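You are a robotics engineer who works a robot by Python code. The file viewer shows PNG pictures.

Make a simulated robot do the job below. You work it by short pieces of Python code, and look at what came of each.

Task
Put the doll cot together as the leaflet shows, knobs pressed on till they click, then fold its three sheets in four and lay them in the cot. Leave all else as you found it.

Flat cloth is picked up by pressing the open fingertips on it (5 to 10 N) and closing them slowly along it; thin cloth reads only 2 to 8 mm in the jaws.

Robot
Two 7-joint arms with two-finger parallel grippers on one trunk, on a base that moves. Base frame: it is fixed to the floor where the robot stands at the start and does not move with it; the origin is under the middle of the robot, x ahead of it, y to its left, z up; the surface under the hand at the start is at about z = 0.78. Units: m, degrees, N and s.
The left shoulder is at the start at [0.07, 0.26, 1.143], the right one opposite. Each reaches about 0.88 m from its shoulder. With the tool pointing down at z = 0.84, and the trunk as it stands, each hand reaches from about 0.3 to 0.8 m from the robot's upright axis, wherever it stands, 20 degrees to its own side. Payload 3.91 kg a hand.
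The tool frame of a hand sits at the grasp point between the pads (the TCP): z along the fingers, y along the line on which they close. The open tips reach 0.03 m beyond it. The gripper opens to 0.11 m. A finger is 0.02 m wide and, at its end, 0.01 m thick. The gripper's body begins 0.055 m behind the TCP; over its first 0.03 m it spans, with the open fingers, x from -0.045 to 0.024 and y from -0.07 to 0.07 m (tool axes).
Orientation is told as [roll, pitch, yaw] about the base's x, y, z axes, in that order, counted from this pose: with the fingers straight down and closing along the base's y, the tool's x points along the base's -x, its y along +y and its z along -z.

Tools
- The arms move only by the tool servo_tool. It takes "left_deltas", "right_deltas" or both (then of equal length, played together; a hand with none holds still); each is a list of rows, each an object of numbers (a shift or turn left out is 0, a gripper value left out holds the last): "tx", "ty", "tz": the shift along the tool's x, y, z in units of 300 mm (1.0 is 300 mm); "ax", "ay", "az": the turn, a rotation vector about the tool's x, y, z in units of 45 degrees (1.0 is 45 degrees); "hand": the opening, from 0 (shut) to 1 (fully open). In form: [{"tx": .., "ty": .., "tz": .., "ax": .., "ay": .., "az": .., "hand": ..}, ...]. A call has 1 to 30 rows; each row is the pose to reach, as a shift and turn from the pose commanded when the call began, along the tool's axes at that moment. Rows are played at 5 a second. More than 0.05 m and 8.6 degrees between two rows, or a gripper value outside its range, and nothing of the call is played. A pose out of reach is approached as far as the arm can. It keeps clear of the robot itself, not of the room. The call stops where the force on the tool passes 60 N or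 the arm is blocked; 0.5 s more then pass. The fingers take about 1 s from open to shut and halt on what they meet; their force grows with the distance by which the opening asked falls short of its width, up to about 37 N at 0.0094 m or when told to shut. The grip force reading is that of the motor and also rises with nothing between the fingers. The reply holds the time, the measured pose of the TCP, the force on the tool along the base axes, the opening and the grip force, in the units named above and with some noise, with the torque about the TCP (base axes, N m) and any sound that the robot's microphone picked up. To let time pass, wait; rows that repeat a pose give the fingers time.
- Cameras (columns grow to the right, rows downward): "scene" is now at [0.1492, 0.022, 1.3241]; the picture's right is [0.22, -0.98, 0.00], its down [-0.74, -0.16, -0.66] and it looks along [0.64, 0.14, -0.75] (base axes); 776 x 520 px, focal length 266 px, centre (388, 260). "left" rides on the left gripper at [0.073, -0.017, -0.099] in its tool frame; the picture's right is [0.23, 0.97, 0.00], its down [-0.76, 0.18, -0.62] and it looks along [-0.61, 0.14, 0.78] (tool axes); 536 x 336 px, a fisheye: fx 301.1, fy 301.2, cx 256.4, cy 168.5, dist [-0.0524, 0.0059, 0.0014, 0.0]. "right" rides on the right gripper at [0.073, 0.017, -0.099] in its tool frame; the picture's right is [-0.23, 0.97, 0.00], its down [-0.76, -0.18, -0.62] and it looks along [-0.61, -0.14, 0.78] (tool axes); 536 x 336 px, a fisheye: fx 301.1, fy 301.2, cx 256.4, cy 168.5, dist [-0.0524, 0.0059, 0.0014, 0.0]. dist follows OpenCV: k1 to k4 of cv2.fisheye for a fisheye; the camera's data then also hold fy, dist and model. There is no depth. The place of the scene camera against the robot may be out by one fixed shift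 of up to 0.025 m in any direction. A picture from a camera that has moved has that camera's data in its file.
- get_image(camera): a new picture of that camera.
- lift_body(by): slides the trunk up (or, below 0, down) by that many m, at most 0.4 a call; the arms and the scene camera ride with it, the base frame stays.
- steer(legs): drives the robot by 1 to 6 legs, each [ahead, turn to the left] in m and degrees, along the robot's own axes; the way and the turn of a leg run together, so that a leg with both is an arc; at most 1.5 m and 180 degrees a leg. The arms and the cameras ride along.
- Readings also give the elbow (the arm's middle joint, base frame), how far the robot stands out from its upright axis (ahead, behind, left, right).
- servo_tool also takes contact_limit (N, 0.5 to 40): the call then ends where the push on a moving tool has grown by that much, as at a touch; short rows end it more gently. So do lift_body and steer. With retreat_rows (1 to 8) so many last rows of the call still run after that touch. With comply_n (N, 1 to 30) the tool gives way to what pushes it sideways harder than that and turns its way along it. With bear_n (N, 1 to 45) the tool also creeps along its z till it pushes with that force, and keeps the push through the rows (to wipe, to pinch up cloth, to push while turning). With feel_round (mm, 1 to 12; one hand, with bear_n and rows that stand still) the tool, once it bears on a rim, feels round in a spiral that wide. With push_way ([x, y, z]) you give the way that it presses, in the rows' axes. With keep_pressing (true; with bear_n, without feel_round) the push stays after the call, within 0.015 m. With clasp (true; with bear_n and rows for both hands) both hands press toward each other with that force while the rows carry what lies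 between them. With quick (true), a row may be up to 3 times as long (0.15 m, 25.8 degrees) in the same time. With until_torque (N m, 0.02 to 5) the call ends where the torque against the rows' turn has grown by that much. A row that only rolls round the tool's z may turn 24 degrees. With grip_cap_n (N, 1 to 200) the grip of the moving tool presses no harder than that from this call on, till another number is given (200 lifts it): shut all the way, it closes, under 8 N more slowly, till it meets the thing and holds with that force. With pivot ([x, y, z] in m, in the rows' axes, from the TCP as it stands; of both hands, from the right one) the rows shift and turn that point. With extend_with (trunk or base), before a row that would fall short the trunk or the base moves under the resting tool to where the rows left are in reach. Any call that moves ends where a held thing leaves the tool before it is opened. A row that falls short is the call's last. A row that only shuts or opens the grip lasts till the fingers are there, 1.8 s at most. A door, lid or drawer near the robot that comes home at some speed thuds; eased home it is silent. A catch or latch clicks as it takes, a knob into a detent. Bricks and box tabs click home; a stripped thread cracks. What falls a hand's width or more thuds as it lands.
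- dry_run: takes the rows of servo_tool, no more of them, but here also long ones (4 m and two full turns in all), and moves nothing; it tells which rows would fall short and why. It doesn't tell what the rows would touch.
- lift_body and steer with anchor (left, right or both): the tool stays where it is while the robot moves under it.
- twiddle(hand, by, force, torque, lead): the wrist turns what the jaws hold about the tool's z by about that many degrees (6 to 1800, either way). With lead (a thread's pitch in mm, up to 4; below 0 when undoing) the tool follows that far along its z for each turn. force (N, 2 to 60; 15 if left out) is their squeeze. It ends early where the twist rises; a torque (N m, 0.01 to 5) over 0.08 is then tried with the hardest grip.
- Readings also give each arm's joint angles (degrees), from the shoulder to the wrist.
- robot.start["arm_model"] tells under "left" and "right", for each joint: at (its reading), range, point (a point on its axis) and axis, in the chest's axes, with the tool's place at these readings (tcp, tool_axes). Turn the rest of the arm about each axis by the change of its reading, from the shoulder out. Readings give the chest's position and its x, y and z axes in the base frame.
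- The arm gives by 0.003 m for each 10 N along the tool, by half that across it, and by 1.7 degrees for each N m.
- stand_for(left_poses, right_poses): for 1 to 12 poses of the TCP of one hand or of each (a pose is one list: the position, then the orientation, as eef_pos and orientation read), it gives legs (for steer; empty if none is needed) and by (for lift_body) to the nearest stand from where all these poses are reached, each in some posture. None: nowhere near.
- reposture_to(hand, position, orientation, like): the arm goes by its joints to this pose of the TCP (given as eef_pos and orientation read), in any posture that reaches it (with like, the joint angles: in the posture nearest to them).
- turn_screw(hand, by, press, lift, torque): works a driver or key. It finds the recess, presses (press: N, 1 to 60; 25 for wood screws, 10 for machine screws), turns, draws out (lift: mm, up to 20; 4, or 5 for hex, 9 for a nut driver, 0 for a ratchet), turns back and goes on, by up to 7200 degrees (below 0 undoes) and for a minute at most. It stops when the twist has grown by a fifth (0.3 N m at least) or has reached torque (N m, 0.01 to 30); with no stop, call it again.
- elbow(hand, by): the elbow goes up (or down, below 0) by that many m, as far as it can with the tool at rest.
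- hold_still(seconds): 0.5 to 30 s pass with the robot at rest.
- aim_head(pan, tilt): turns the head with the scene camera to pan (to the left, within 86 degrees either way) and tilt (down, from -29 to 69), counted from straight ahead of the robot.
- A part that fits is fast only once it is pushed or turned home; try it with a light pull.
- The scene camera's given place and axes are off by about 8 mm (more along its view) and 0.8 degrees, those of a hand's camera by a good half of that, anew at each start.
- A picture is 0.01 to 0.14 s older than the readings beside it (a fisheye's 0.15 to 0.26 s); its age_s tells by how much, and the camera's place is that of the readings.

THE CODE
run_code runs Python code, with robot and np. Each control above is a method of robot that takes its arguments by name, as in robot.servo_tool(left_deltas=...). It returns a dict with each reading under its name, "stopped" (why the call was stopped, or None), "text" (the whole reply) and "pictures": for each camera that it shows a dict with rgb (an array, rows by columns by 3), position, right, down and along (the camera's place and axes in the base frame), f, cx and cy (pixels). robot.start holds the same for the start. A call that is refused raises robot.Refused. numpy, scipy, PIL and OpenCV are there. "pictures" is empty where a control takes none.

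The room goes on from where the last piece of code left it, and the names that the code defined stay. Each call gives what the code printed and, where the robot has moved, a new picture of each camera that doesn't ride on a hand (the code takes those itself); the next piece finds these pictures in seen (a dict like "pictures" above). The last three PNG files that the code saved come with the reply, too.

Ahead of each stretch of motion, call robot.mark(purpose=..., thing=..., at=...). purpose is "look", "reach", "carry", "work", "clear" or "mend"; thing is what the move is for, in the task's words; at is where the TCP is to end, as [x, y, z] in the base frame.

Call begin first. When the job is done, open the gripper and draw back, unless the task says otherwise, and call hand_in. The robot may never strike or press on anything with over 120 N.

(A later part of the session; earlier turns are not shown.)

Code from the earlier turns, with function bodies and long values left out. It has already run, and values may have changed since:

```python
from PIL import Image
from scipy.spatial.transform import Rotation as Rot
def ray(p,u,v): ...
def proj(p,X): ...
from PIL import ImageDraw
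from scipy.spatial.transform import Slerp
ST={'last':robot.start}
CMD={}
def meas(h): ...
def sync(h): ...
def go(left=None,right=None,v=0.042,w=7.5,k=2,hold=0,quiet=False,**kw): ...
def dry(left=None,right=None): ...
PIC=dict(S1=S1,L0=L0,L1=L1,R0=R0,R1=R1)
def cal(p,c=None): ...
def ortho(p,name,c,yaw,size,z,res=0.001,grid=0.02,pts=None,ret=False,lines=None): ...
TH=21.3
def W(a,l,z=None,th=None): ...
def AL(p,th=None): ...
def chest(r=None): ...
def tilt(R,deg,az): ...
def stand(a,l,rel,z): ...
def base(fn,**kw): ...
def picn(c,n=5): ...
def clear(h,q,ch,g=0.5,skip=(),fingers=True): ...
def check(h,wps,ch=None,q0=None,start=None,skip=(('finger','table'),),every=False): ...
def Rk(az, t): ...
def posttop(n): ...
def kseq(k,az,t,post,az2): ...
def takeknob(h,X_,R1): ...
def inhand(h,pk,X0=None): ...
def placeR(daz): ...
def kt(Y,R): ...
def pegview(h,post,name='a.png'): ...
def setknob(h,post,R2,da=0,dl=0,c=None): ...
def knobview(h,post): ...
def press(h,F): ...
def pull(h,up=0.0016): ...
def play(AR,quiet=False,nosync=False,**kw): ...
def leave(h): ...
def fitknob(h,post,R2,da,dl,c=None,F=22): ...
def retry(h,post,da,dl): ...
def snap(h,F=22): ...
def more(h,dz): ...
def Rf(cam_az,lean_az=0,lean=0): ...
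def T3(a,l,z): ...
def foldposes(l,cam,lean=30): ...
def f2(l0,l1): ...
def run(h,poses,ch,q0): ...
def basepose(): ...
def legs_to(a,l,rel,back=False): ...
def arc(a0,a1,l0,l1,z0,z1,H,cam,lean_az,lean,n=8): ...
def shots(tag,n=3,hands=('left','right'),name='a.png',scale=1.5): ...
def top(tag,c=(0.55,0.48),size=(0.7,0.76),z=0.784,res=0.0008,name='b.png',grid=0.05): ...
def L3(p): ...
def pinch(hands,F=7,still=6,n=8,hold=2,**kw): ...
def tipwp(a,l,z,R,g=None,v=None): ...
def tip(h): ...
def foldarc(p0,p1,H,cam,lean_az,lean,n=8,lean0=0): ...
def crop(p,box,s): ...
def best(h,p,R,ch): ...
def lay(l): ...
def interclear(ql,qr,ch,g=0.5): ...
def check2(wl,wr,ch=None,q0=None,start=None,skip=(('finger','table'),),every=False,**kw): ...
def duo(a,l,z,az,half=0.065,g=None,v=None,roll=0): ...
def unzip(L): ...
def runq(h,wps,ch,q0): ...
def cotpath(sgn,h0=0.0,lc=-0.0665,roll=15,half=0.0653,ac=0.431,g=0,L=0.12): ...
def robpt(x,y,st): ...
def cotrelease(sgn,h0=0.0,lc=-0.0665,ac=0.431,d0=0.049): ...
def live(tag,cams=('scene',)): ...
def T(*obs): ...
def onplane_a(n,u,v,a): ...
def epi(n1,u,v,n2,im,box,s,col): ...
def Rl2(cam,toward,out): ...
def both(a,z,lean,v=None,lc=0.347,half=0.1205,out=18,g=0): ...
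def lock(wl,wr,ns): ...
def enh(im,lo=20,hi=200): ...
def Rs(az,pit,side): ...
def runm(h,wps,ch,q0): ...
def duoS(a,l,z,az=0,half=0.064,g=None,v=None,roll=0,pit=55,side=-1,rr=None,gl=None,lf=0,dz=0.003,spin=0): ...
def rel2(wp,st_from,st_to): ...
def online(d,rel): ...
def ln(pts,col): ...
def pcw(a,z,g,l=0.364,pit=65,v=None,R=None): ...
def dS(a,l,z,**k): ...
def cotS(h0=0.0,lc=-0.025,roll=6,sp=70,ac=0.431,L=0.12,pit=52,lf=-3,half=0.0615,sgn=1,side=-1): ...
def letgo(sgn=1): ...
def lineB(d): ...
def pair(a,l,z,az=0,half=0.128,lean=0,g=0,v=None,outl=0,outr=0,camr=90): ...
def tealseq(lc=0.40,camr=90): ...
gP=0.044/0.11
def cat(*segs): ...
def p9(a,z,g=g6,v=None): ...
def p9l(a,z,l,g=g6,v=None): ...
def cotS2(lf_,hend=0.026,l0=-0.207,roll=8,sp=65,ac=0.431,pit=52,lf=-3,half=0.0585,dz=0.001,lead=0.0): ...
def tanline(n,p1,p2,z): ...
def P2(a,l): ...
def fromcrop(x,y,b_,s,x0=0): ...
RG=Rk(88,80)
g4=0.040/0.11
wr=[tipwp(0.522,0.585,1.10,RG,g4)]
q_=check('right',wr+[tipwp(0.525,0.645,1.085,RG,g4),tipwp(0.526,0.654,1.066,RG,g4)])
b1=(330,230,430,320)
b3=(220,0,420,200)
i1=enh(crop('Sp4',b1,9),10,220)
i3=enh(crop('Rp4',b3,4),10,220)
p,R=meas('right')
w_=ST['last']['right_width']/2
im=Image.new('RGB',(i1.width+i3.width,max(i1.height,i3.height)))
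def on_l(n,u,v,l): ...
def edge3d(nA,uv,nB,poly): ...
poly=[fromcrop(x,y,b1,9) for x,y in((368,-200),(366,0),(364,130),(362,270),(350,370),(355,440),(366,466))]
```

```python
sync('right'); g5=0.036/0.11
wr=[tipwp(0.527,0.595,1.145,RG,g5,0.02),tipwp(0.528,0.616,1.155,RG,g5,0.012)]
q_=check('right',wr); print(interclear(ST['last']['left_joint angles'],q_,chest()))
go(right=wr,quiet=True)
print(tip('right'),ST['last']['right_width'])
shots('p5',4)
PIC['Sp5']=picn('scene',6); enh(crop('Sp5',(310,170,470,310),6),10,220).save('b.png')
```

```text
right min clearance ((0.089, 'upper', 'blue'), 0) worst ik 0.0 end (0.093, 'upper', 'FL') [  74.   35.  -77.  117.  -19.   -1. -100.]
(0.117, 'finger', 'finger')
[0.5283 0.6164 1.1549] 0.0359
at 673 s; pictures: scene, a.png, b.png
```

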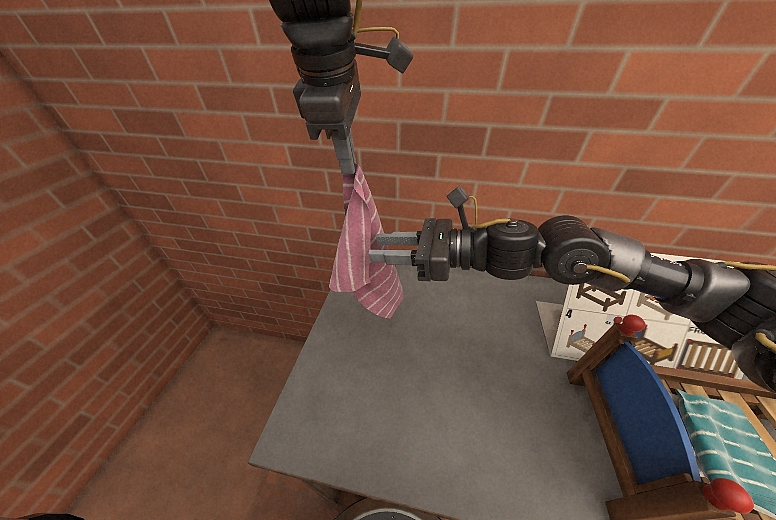

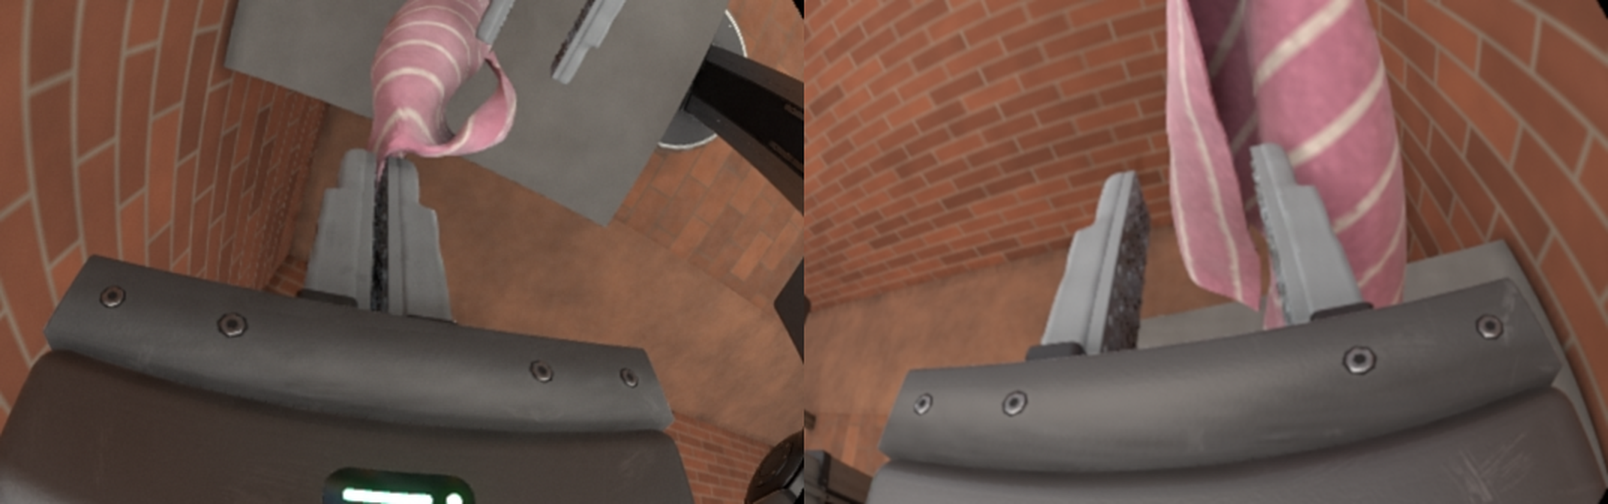

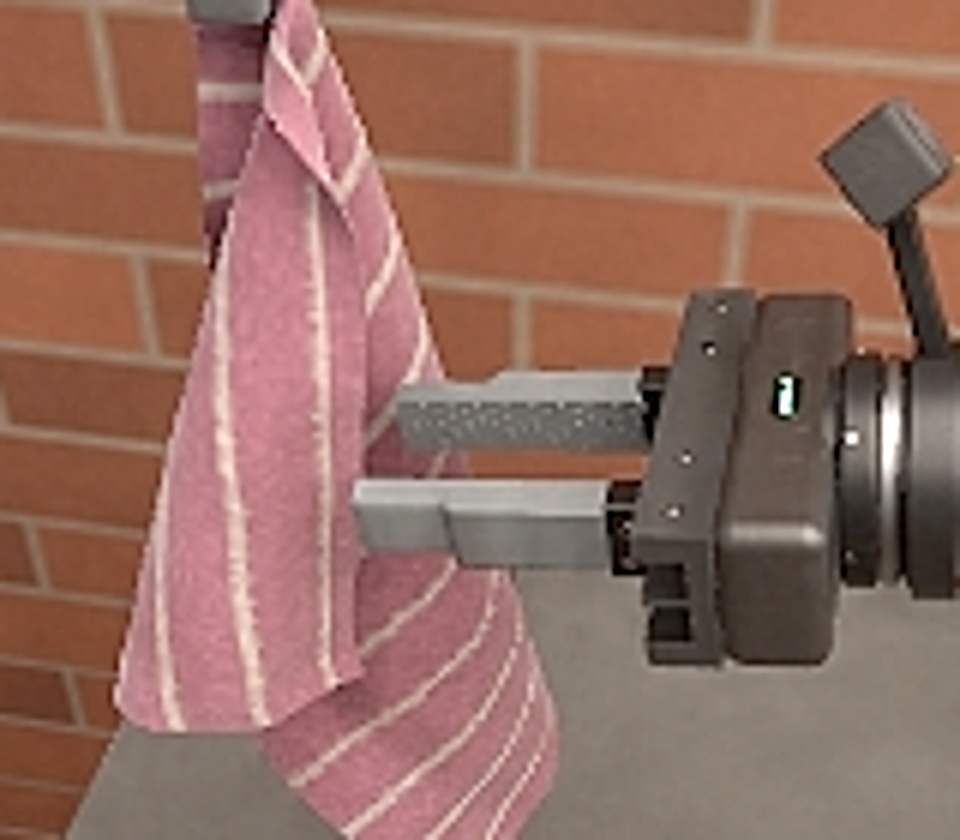

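```python
wr=[tipwp(0.5255,0.631,1.155,RG,0.036/0.11,0.009),tipwp(0.521,0.642,1.153,RG,0.029/0.11,0.008),tipwp(0.519,0.652,1.145,RG,0.022/0.11,0.008),tipwp(0.517,0.655,1.075,RG,0.022/0.11,0.014)]
go(right=wr,quiet=True,k=1)
print(tip('right'),ST['last']['right_width'])
shots('p6',4)
PIC['Sp6']=picn('scene',6); enh(crop('Sp6',(310,190,470,330),6),10,220).save('b.png')
```

```text
[0.5169 0.6551 1.075 ] 0.0211
at 676 s; pictures: scene, a.png, b.png
```

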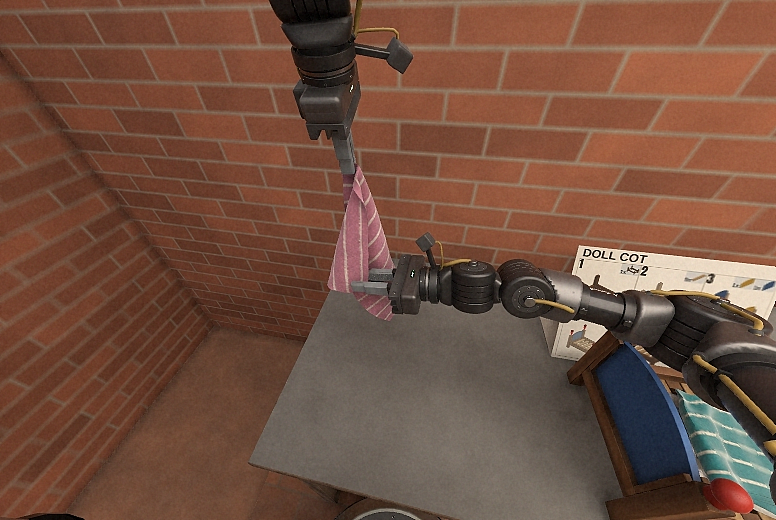

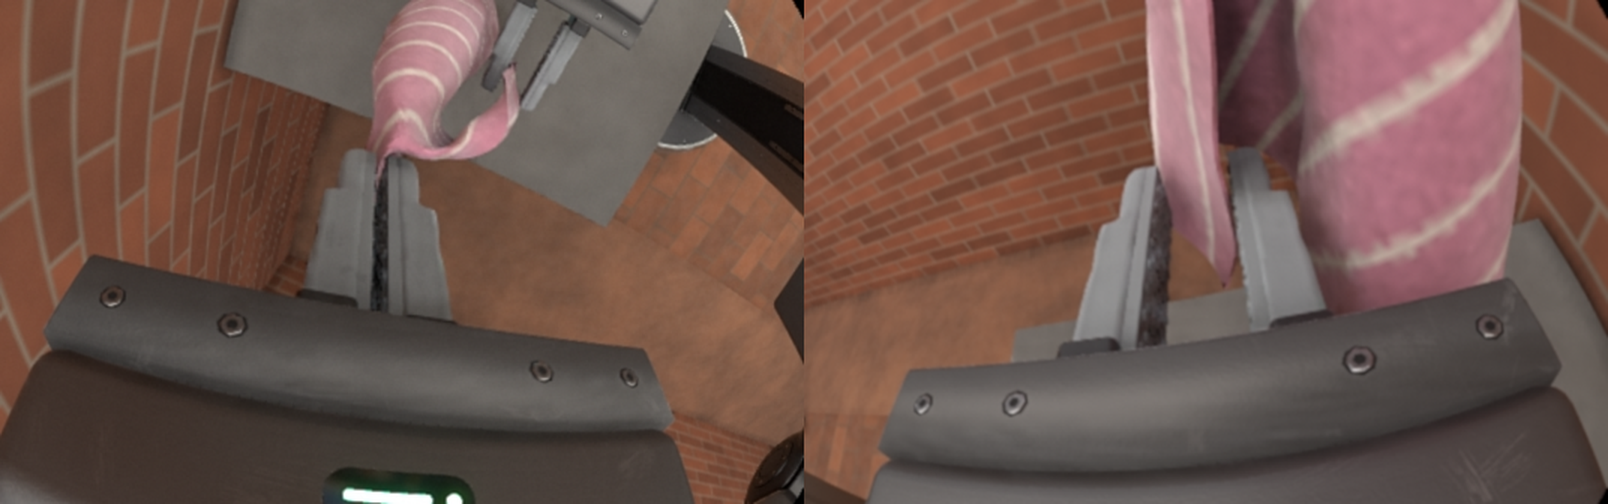

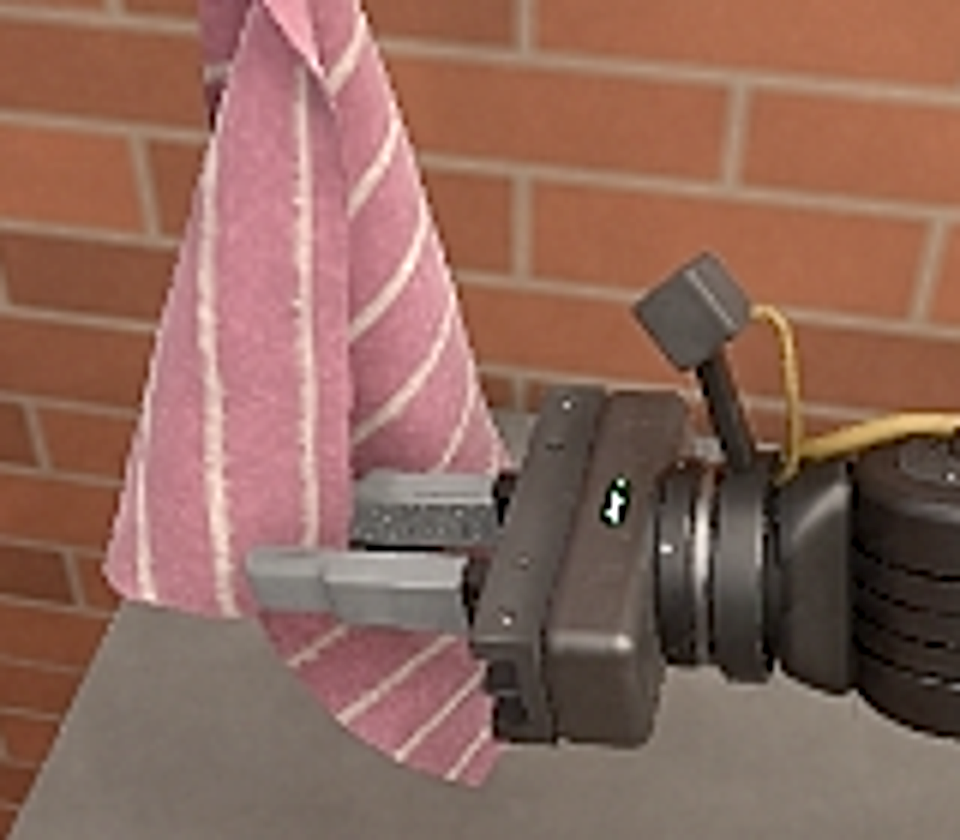

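```python
go(right=[tipwp(0.517,0.655,1.070,RG,0.02/0.11,0.005),tipwp(0.517,0.655,1.070,RG,0)],k=1,hold=3)
def duoP(a,l,z,lean=0,outl=12,outr=10,half=0.1205,off=0.02,flat=0,g=0,v=None):
    """pink held by two corners: left camera inward(-90), right camera inward(+90); lean>0: bodies toward the robot"""
    Rl=tilt(Rf(-90,180,lean),outl,TH+90+180); Rr=tilt(Rf(90,180,lean),outr,TH-90+180)
    return tipwp(a,l+half,z,Rl,g,v),tipwp(a-off*flat,l-half,z+off*(1-flat),Rr,g,v)
sync('left');sync('right');CMD['left'][2]=0.;CMD['right'][2]=0.
eL,eR=duoP(0.62,0.505,1.17,lean=15)
A0=tip('left');B0=tip('right');A1=AL(eL[0]+0.03*eL[1][:,2]);B1=AL(eR[0]+0.03*eR[1][:,2])
d0=B0-A0;d1=B1-A1;n0,n1=np.linalg.norm(d0),np.linalg.norm(d1);print(n0,n1)
wl=[];wr=[]
sl_=Slerp([0,1],Rot.from_matrix([CMD['left'][1],eL[1]]));sr_=Slerp([0,1],Rot.from_matrix([CMD['right'][1],eR[1]]))
om=np.arccos(d0@d1/n0/n1)
for t in np.linspace(0,1,7)[1:]:
    A=A0+(A1-A0)*t; u=(np.sin((1-t)*om)*d0/n0+np.sin(t*om)*d1/n1)/np.sin(om); Bq=A+u*(n0+(n1-n0)*t)
    wl.append(tipwp(*A,sl_(t).as_matrix(),0));wr.append(tipwp(*Bq,sr_(t).as_matrix(),0))
q_,e_=check2(wl,wr); dry(wl,wr)
lay=[duoP(0.72,0.505,1.10,lean=25,v=0.025),duoP(0.72,0.505,1.055,lean=25,v=0.018),duoP(0.69,0.505,1.02,lean=24,flat=0.1,v=0.018),duoP(0.56,0.505,0.915,lean=20,flat=0.5,v=0.022),duoP(0.46,0.505,0.825,lean=14,flat=0.9,v=0.02),duoP(0.42,0.505,0.79,lean=10,flat=1,outl=8,outr=8,v=0.012)]
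L,R=unzip(lay); check2(L,R,q0=q_,start=e_)
```

```text
t 678.1 stopped: None base [-0.1489, 0.4891, 27.2] chest z 1.2593
  right [0.2534, 0.7706, 1.0747] [-0.3, 80.3, -71.2] F [0.7, -1.1, -0.5] T [0.06, 0.11, 0.13] w 0.002 gf 37.2 q [65.1, 28.5, -82.6, 111.1, -12.5, -3.5, -111.7] el [0.388, 0.293, 1.117]
  >> right joints allow a turn about the tool's z of: [300.0, -60.0]
0.21285202663995087 0.241828451593273
12 rows; inter (0.082, 'cam', 'cam') ik {'left': 0.0, 'right': 0.0} clear {'left': (0.273, 'house', 'wall'), 'right': (0.053, 'upper', 'FL')}
  end [ 125.   15. -111.   92.  -60.   22. -101.] [ 124.   30. -102.  103.  -76.   17.  -97.]
12 rows: every row is in reach
32 rows; inter (0.066, 'cam', 'cam') ik {'left': 0.0, 'right': 0.0} clear {'left': (0.08, 'house', 'table'), 'right': (0.063, 'upper', 'FL')}
  end [  75.   17. -112.  117.  -64.  -35.  -91.] [  74.   25. -117.  129.  -66.  -44.  -74.]
at 678 s; pictures: scene
```

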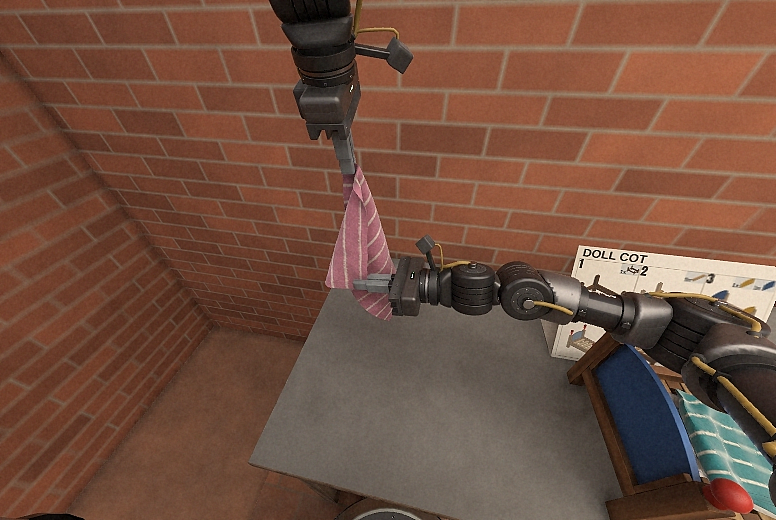

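```python
robot.mark(purpose='work',thing='pink sheet',at=L3(wr[-1][0]))
go(left=wl,right=wr,v=0.028,w=6,k=3)
print(tip('left'),tip('right'))
shots('p7',3)
```

```text
t 681.8 stopped: None base [-0.149, 0.4891, 27.2] chest z 1.2593
  left [0.3413, 0.8102, 1.1985] [-15.1, 12.4, 111.1] F [0.4, -3.7, 0.8] T [-0.08, -0.14, 0.05] w 0.0023 gf 34.5 q [126.1, 14.5, -113.0, 92.9, -57.5, 22.7, -100.2] el [0.041, 0.948, 1.47]
  right [0.4329, 0.5777, 1.2193] [14.8, 9.8, -68.6] F [-1.3, 3.7, -0.5] T [-0.07, 0.03, 0.01] w 0.002 gf 36.2 q [129.0, 28.5, -109.3, 103.0, -69.8, 20.0, -96.2] el [0.352, 0.273, 1.469]
  >> left joints allow a turn about the tool's z of: [80.0, -280.0] | right joints allow a turn about the tool's z of: [270.0, -80.0]
[0.6201 0.6246 1.1702] [0.6208 0.3859 1.1907]
at 684 s; pictures: scene, a.png
```

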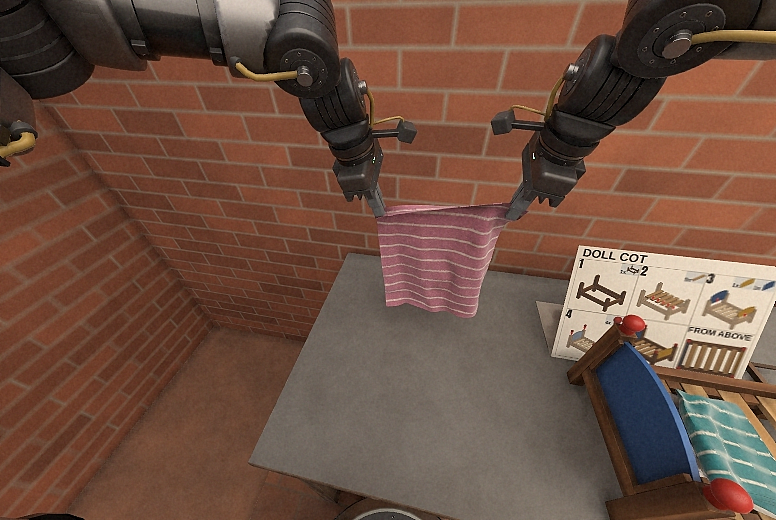

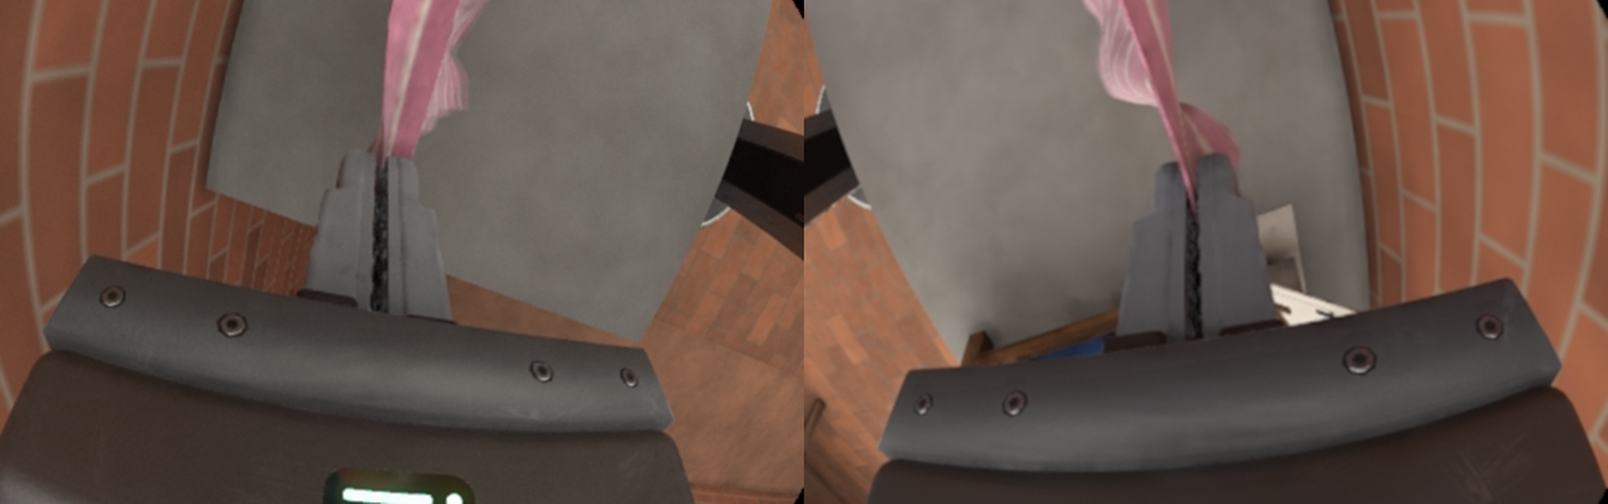

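```python
hh=dict(half=0.118)
lay=[duoP(0.745,0.505,1.10,lean=30,v=0.026,**hh),duoP(0.75,0.505,1.066,lean=30,v=0.016,**hh),duoP(0.715,0.505,1.035,lean=28,flat=0.1,v=0.016,**hh),duoP(0.58,0.505,0.94,lean=22,flat=0.5,v=0.022,**hh),duoP(0.465,0.505,0.835,lean=14,flat=0.9,v=0.02,**hh),duoP(0.42,0.505,0.792,lean=10,flat=1,outl=8,outr=8,v=0.012,**hh)]
L,R=unzip(lay); check2(L,R); dry(L,R)
```

```text
34 rows; inter (0.061, 'cam', 'cam') ik {'left': 0.0, 'right': 0.0} clear {'left': (0.082, 'house', 'table'), 'right': (0.065, 'upper', 'FL')}
  end [  75.   16. -112.  117.  -64.  -35.  -90.] [  74.   24. -117.  129.  -66.  -44.  -73.]
34 rows: every row is in reach
at 684 s; pictures: scene
```

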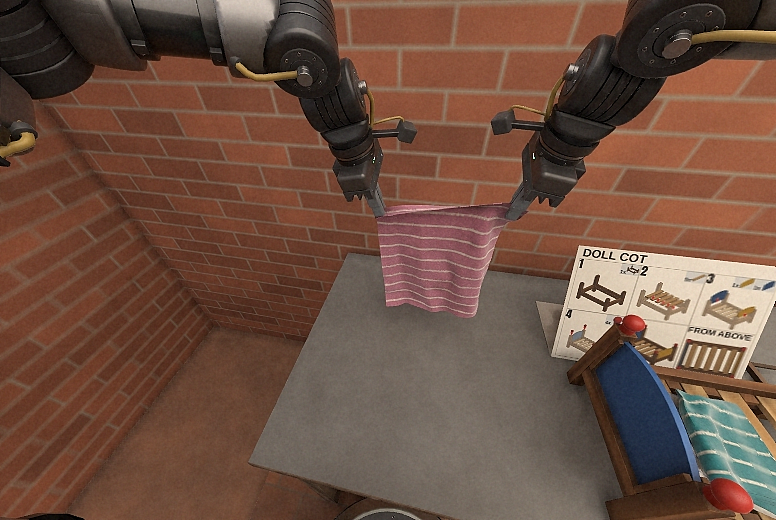

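```python
robot.mark(purpose='work',thing='pink sheet',at=L3(L[-1][0]))
go(left=L,right=R)
print(tip('left'),tip('right'))
shots('p8',3)
top('p8',c=(0.55,0.5),size=(0.5,0.5),z=0.782,res=0.0006)
```

```text
t 691.6 stopped: None base [-0.1489, 0.4891, 27.2] chest z 1.259
  left [0.159, 0.7374, 0.8212] [-10.4, 8.0, 111.1] F [0.0, -2.2, 0.0] T [0.02, -0.13, 0.05] w 0.0023 gf 34.6 q [83.1, 12.2, -124.6, 117.6, -51.8, -32.9, -87.7] el [0.102, 0.965, 1.197]
  right [0.2306, 0.4995, 0.8217] [10.2, 7.7, -68.4] F [-0.4, 2.0, 0.2] T [-0.01, -0.04, 0.01] w 0.002 gf 36.9 q [79.6, 21.0, -125.4, 129.3, -58.7, -43.7, -73.0] el [0.401, 0.346, 1.176]
  >> left joints allow a turn about the tool's z of: [90.0, -260.0] | right joints allow a turn about the tool's z of: [240.0, -100.0]
[0.4214 0.6251 0.792 ] [0.4016 0.3856 0.7924]
at 692 s; pictures: scene, a.png, b.png
```

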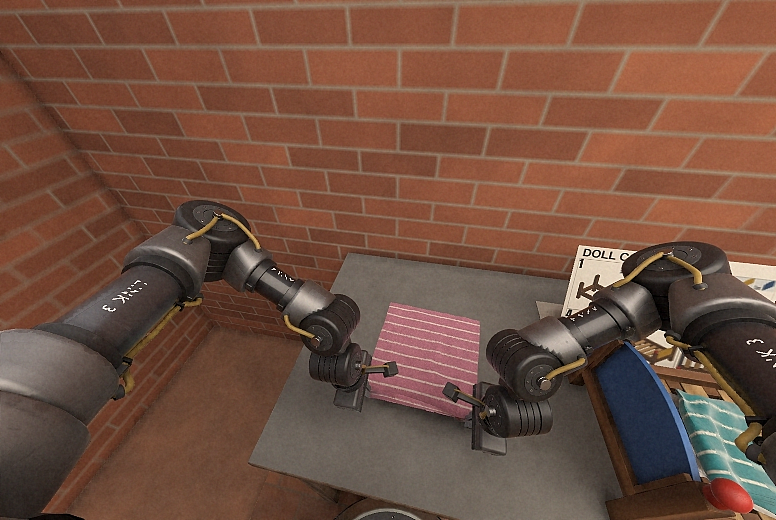

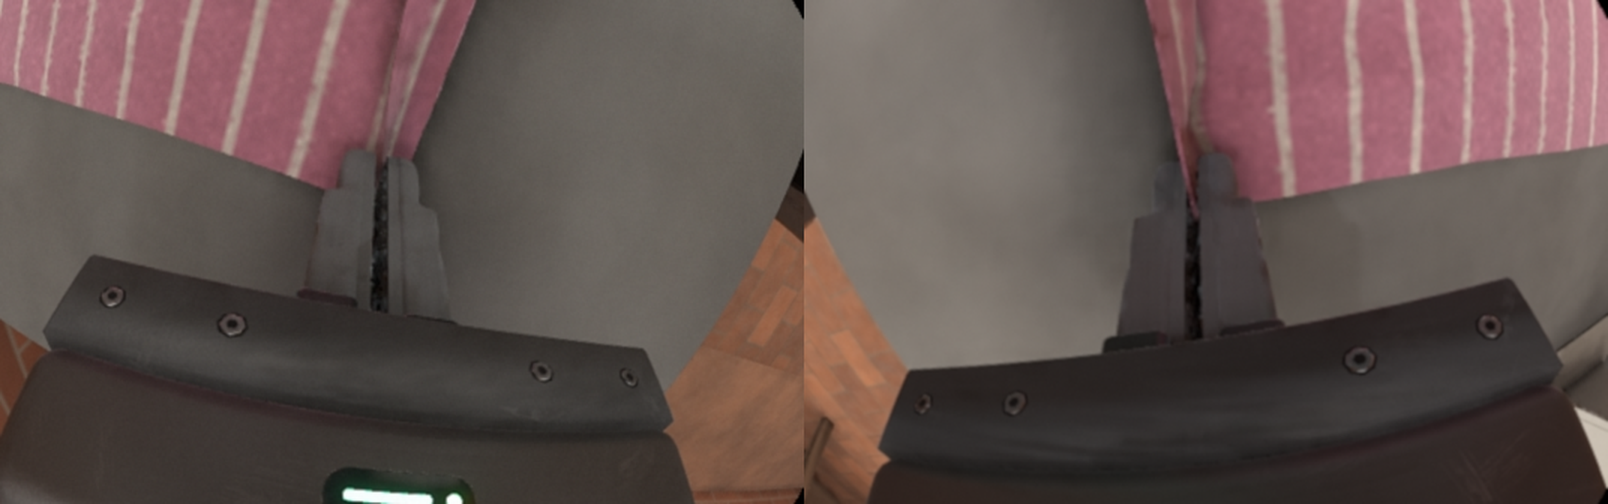

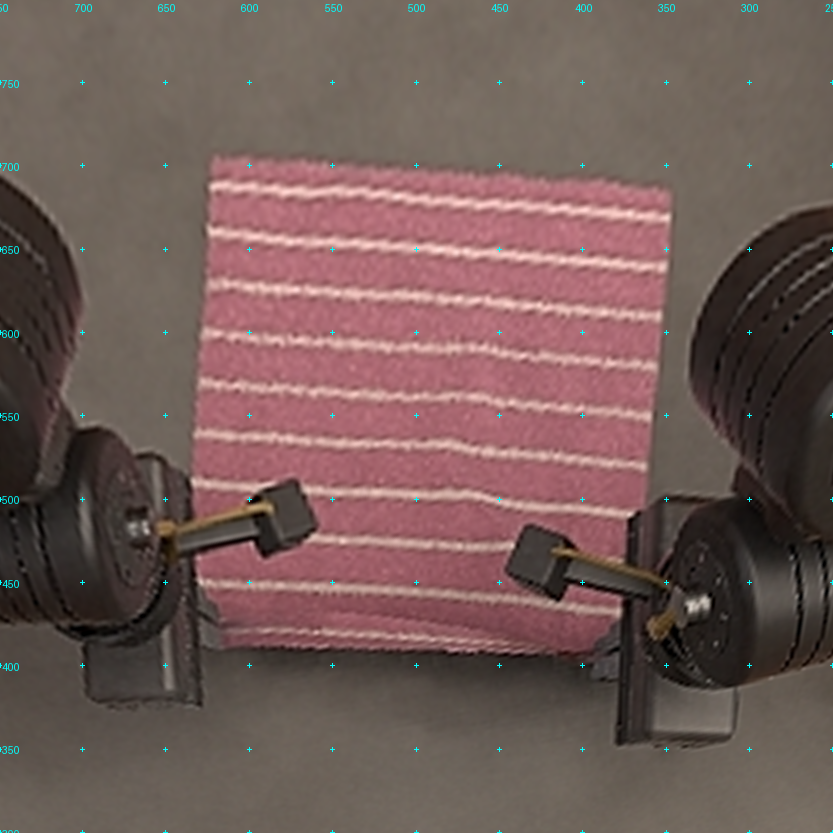

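```python
for h in('left','right'): sync(h); CMD[h][2]=0.
def RLi(az=0,lean=0,out=5): return tilt(Rf(-90+az,az,lean),out,TH+az+90+180)
def RRi(az=0,lean=0,out=5): return tilt(Rf(90+az,az,lean),out,TH+az-90+180)
tl,tr=tip('left'),tip('right')
wl=[tipwp(tl[0]-0.003,tl[1],0.789,RLi(0,-6,7),0),tipwp(tl[0]-0.021,tl[1],0.789,RLi(0,-3,7),gP),tipwp(tl[0]-0.023,tl[1],0.80,RLi(0,-3,7),gP),tipwp(tl[0]-0.015,tl[1],0.835,RLi(0,-2,6),gP),tipwp(0.52,0.619,0.83,RLi(-4),gP),tipwp(0.538,0.618,0.795,RLi(-4),gP)]
wr=[tipwp(tr[0]-0.003,tr[1],0.789,RRi(0,-6,7),0),tipwp(tr[0]-0.022,tr[1],0.789,RRi(0,-4,7),0.2),tipwp(tr[0]-0.036,tr[1],0.794,RRi(0,-4,7),0.25),tipwp(tr[0]-0.03,tr[1],0.835,RRi(0,-2,6),0.3),tipwp(0.50,0.378,0.83,RRi(-4),gP),tipwp(0.520,0.376,0.795,RRi(-4),gP)]
check2(wl,wr); dry(wl,wr)
robot.mark(purpose='reach',thing='pink sheet',at=L3(wl[-1][0]))
play(lock(wl,wr,[1,4,2,2,4,3]),quiet=True)
print(tip('left'),tip('right'))
shots('p9',4)
top('p9',c=(0.55,0.5),size=(0.5,0.5),z=0.782,res=0.0006)
```

```text
10 rows; inter (0.05, 'cam', 'cam') ik {'left': 0.0, 'right': 0.0} clear {'left': (0.082, 'house', 'table'), 'right': (0.08, 'upper', 'FL')}
  end [  82.    8. -114.   84.  -60.   -3. -114.] [  81.   27. -113.  103.  -60.  -13.  -97.]
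10 rows: every row is in reach
[0.5379 0.6181 0.794 ] [0.52   0.3765 0.795 ]
at 695 s; pictures: scene, a.png, b.png
```

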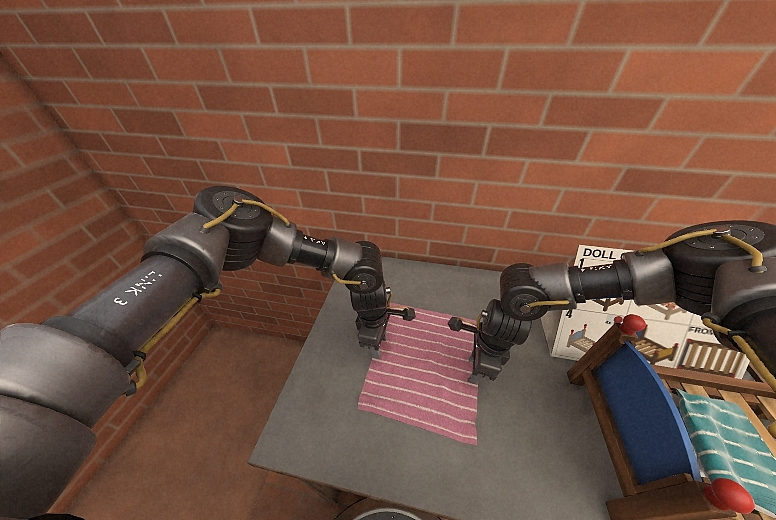

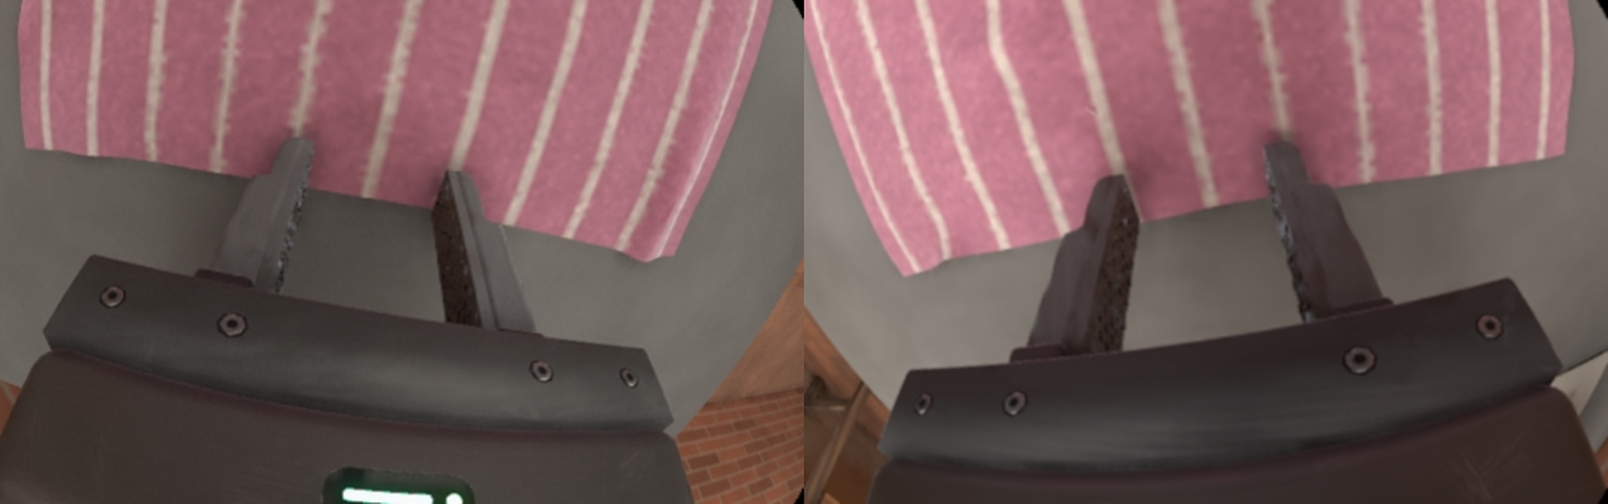

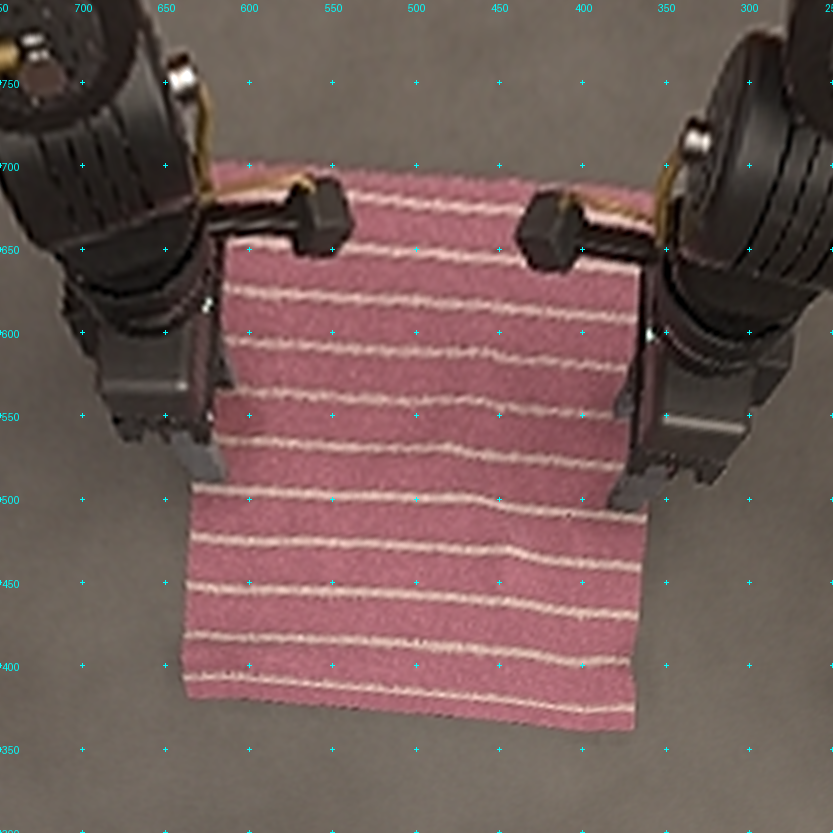

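```python
i1=ortho(PIC['Lp9'],None,W(0.535,0.60),TH,(0.38,0.14),0.7815,res=0.0004,grid=0.02)
i2=ortho(PIC['Rp9'],None,W(0.535,0.39),TH,(0.38,0.14),0.7815,res=0.0004,grid=0.02)
Image.fromarray(np.hstack([np.array(i1),np.array(i2)])).save('a.png')
```

```text
at 695 s; pictures: a.png
```

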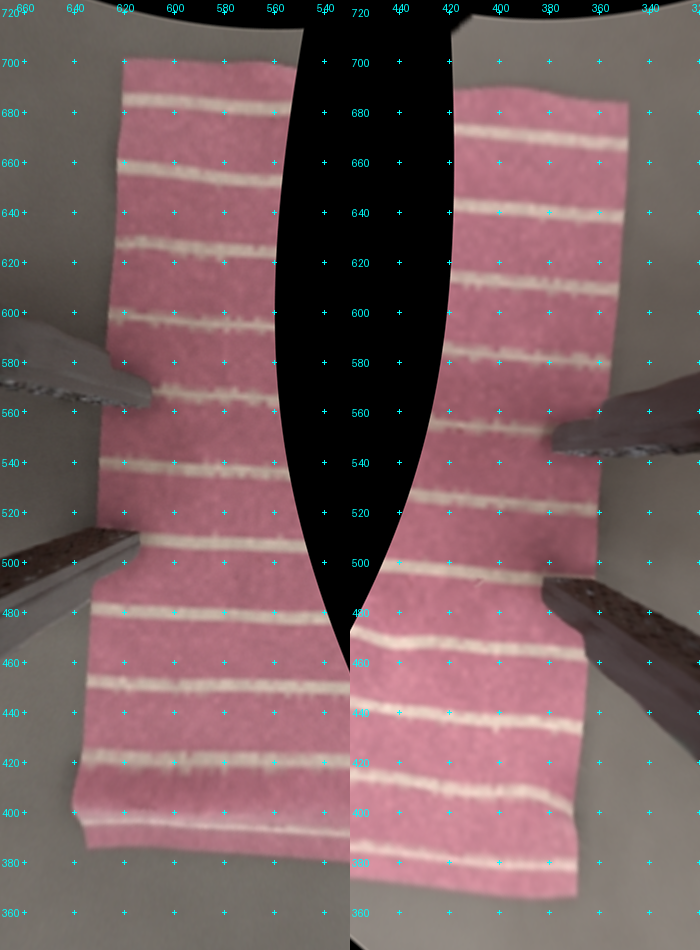

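```python
for h in('left','right'): sync(h)
wl=[tipwp(0.539,0.6165,0.786,RLi(-4),gP,0.006)];wr=[tipwp(0.522,0.3755,0.786,RRi(-4),gP,0.006)]
AR=lock(wl,wr,[2])
for h in AR:
    p,R,g=AR[h][-1]; AR[h]+=[(p,R,g)]*3+[(p,R,g*(1-(i+1)/8)) for i in range(8)]+[(p,R,0.)]*2
play(AR,bear_n=7)
print(tip('left'),tip('right'))
shots('p10',3)
```

```text
t 705.2 stopped: None base [-0.1489, 0.4891, 27.2] chest z 1.2578
  left [0.278, 0.7716, 0.8122] [0.1, 4.7, 107.5] F [-0.3, 0.8, 5.4] T [0.05, -0.1, 0.02] w 0.0023 gf 36.8 q [84.9, 5.0, -122.7, 82.6, -52.1, 0.8, -111.0] el [0.129, 0.926, 1.207]
  right [0.3494, 0.5374, 0.8121] [0.4, 4.6, -72.8] F [0.8, -0.3, 8.3] T [-0.12, 0.04, 0.03] w 0.0023 gf 37.9 q [83.7, 24.6, -120.9, 101.8, -53.3, -12.0, -95.6] el [0.409, 0.327, 1.203]
  >> left joints allow a turn about the tool's z of: [70.0, -300.0] | right joints allow a turn about the tool's z of: [280.0, -80.0]
[0.5391 0.6155 0.7823] [0.5211 0.3762 0.7822]
at 705 s; pictures: scene, a.png
```

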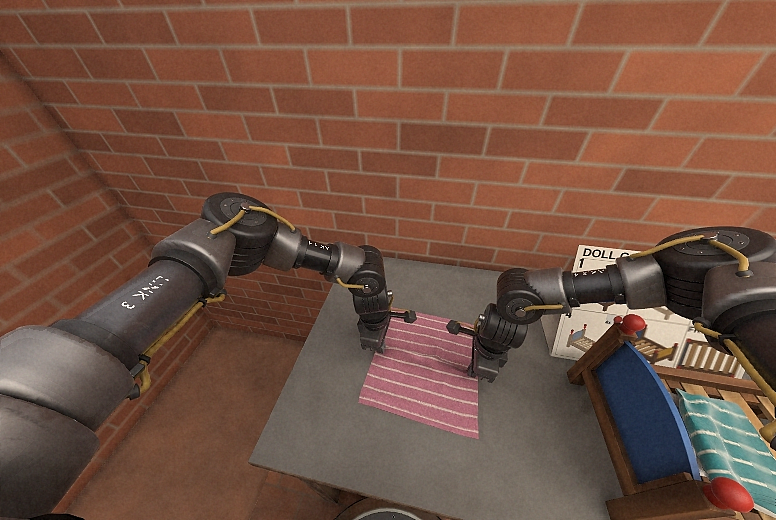

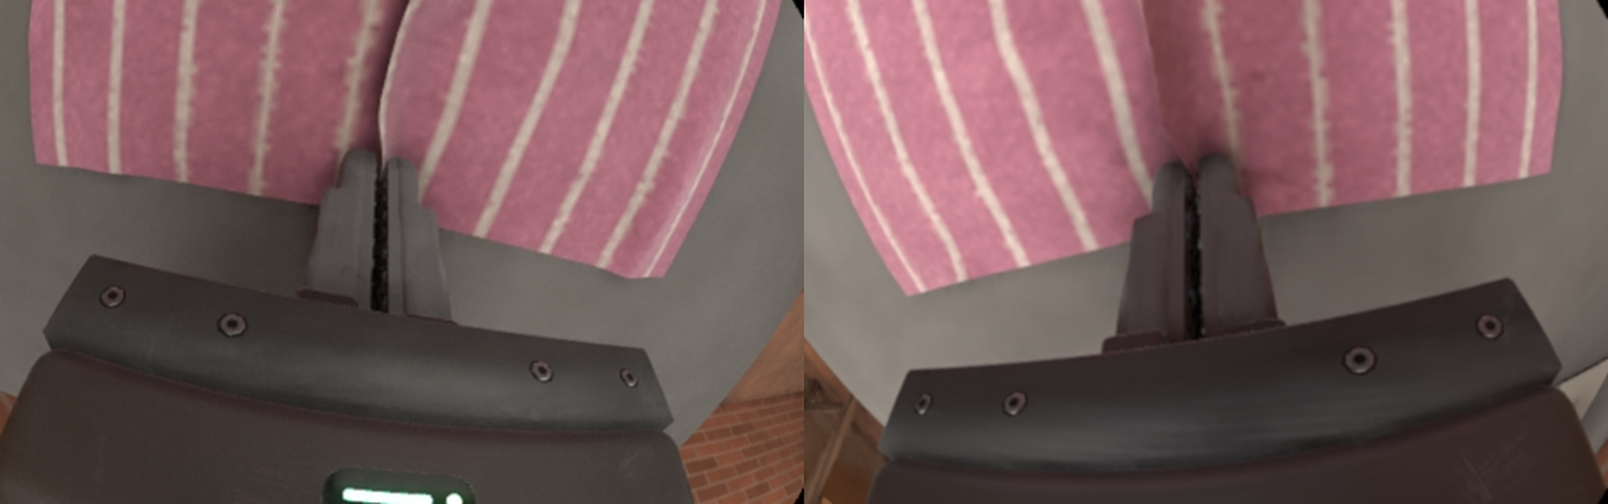

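```python
for h in('left','right'): sync(h); CMD[h][2]=0.
b=basepose(); C2=(b[0]-0.205*np.cos(np.radians(b[2])),b[1]-0.205*np.sin(np.radians(b[2])),b[2]); print(b,np.round(C2,3))
HP=0.1197
def pairI(a,l,z,az=0,half=HP,lean=0,g=0,v=None,out=5):
    d=np.array([-np.sin(np.radians(az)),np.cos(np.radians(az))])
    return tipwp(a+d[0]*half,l+d[1]*half,z,RLi(az,lean,out),g,v),tipwp(a-d[0]*half,l-d[1]*half,z,RRi(az,lean,out),g,v)
lcp=0.385
e0=pairI(0.212,lcp,0.965,lean=4,v=0.03); e0=tuple(rel2(w_,C2,b) for w_ in e0)
seq=[pairI(0.530,0.496,0.80,az=-4.3,v=0.012),pairI(0.53,0.496,0.925,az=-4,v=0.024),pairI(0.51,0.48,0.965,az=-3,v=0.026),e0]
L,R=unzip(seq); q_,e_=check2(L,R); dry(L,R)
ch=stand(*C2,1.258); st={h:rel2(e_[h],b,C2) for h in e_}
seq2=[pairI(0.212,lcp,0.90,lean=4,v=0.02),pairI(0.25,lcp,0.875,lean=5,v=0.016),pairI(0.305,lcp,0.84,lean=8,v=0.016),pairI(0.340,lcp,0.808,lean=10,v=0.013),pairI(0.360,lcp,0.795,lean=11,v=0.009),pairI(0.385,lcp,0.82,lean=10,v=0.009)]
L2,R2=unzip(seq2); check2(L2,R2,ch=ch,q0=q_,start=st)
for t in np.linspace(0,1,5):
    ch=stand(b[0]+(C2[0]-b[0])*t,b[1]+(C2[1]-b[1])*t,b[2],1.258); print(clear('right',q_['right'],ch))
```

```text
[0.0389 0.5098 5.9   ] [-0.165  0.489  5.9  ]
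15 rows; inter (0.044, 'cam', 'cam') ik {'left': 0.0, 'right': 0.0} clear {'left': (0.085, 'house', 'table'), 'right': (0.084, 'house', 'table')}
  end [ 102.   -0. -105.  113.  -65.    8.  -73.] [ 105.   45. -112.  140.  -69.    2.  -81.]
15 rows: every row is in reach
23 rows; inter (0.046, 'cam', 'cam') ik {'left': 0.0, 'right': 0.0} clear {'left': (0.088, 'house', 'table'), 'right': (0.061, 'j6', 'NL')}
  end [  83.  -18. -126.   40.  -63.   32. -121.] [  85.   32. -113.   81.  -65.   11. -125.]
(0.117, 'block', 'blue')
(0.104, 'block', 'NL')
(0.089, 'block', 'NL')
(0.086, 'block', 'NL')
(0.102, 'block', 'NL')
at 705 s; pictures: scene
```

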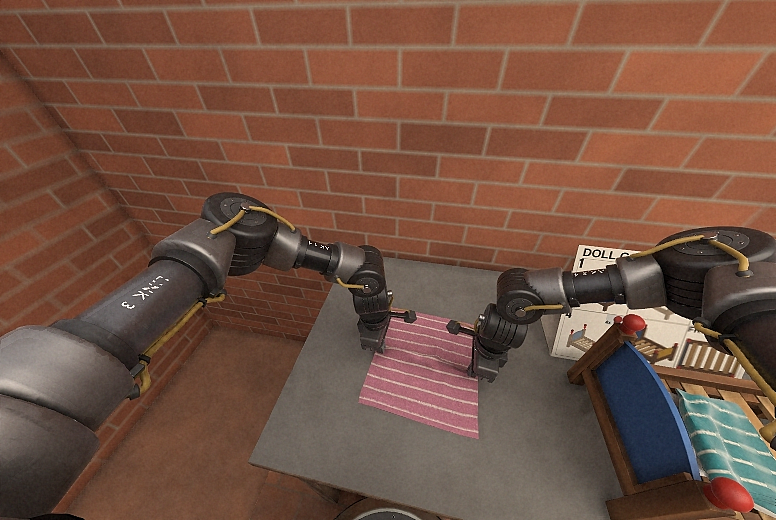

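```python
robot.mark(purpose='work',thing='pink sheet',at=L3(L2[-2][0]))
go(left=L,right=R,k=3,quiet=True)
base('steer',legs=[[-0.205,0]])
print(basepose(),tip('left'),tip('right'))
shots('p11',3)
PIC['Sp11']=picn('scene',6); enh(crop('Sp11',(340,290,600,450),5),10,220).save('b.png')
```

```text
t 710.9 stopped: None base [-0.3294, 0.3835, 27.0] chest z 1.2591
  left [0.0154, 0.5512, 0.9903] [4.3, 5.1, 111.1] F [-0.2, 0.1, -0.4] T [-0.01, -0.07, 0.0] w 0.0023 gf 36.9 q [102.0, -0.2, -105.6, 113.5, -64.9, 7.4, -72.7] el [-0.042, 0.794, 1.33]
  right [0.1068, 0.3207, 0.9908] [-4.6, 5.3, -68.5] F [0.4, 0.5, -0.3] T [-0.07, 0.03, 0.01] w 0.0023 gf 36.5 q [107.1, 45.0, -115.9, 139.6, -66.3, 1.3, -83.1] el [0.212, 0.096, 1.331]
[-0.1676  0.477   5.7   ] [0.2123 0.5053 0.9605] [0.2136 0.2628 0.961 ]
at 714 s; pictures: scene, a.png, b.png
```

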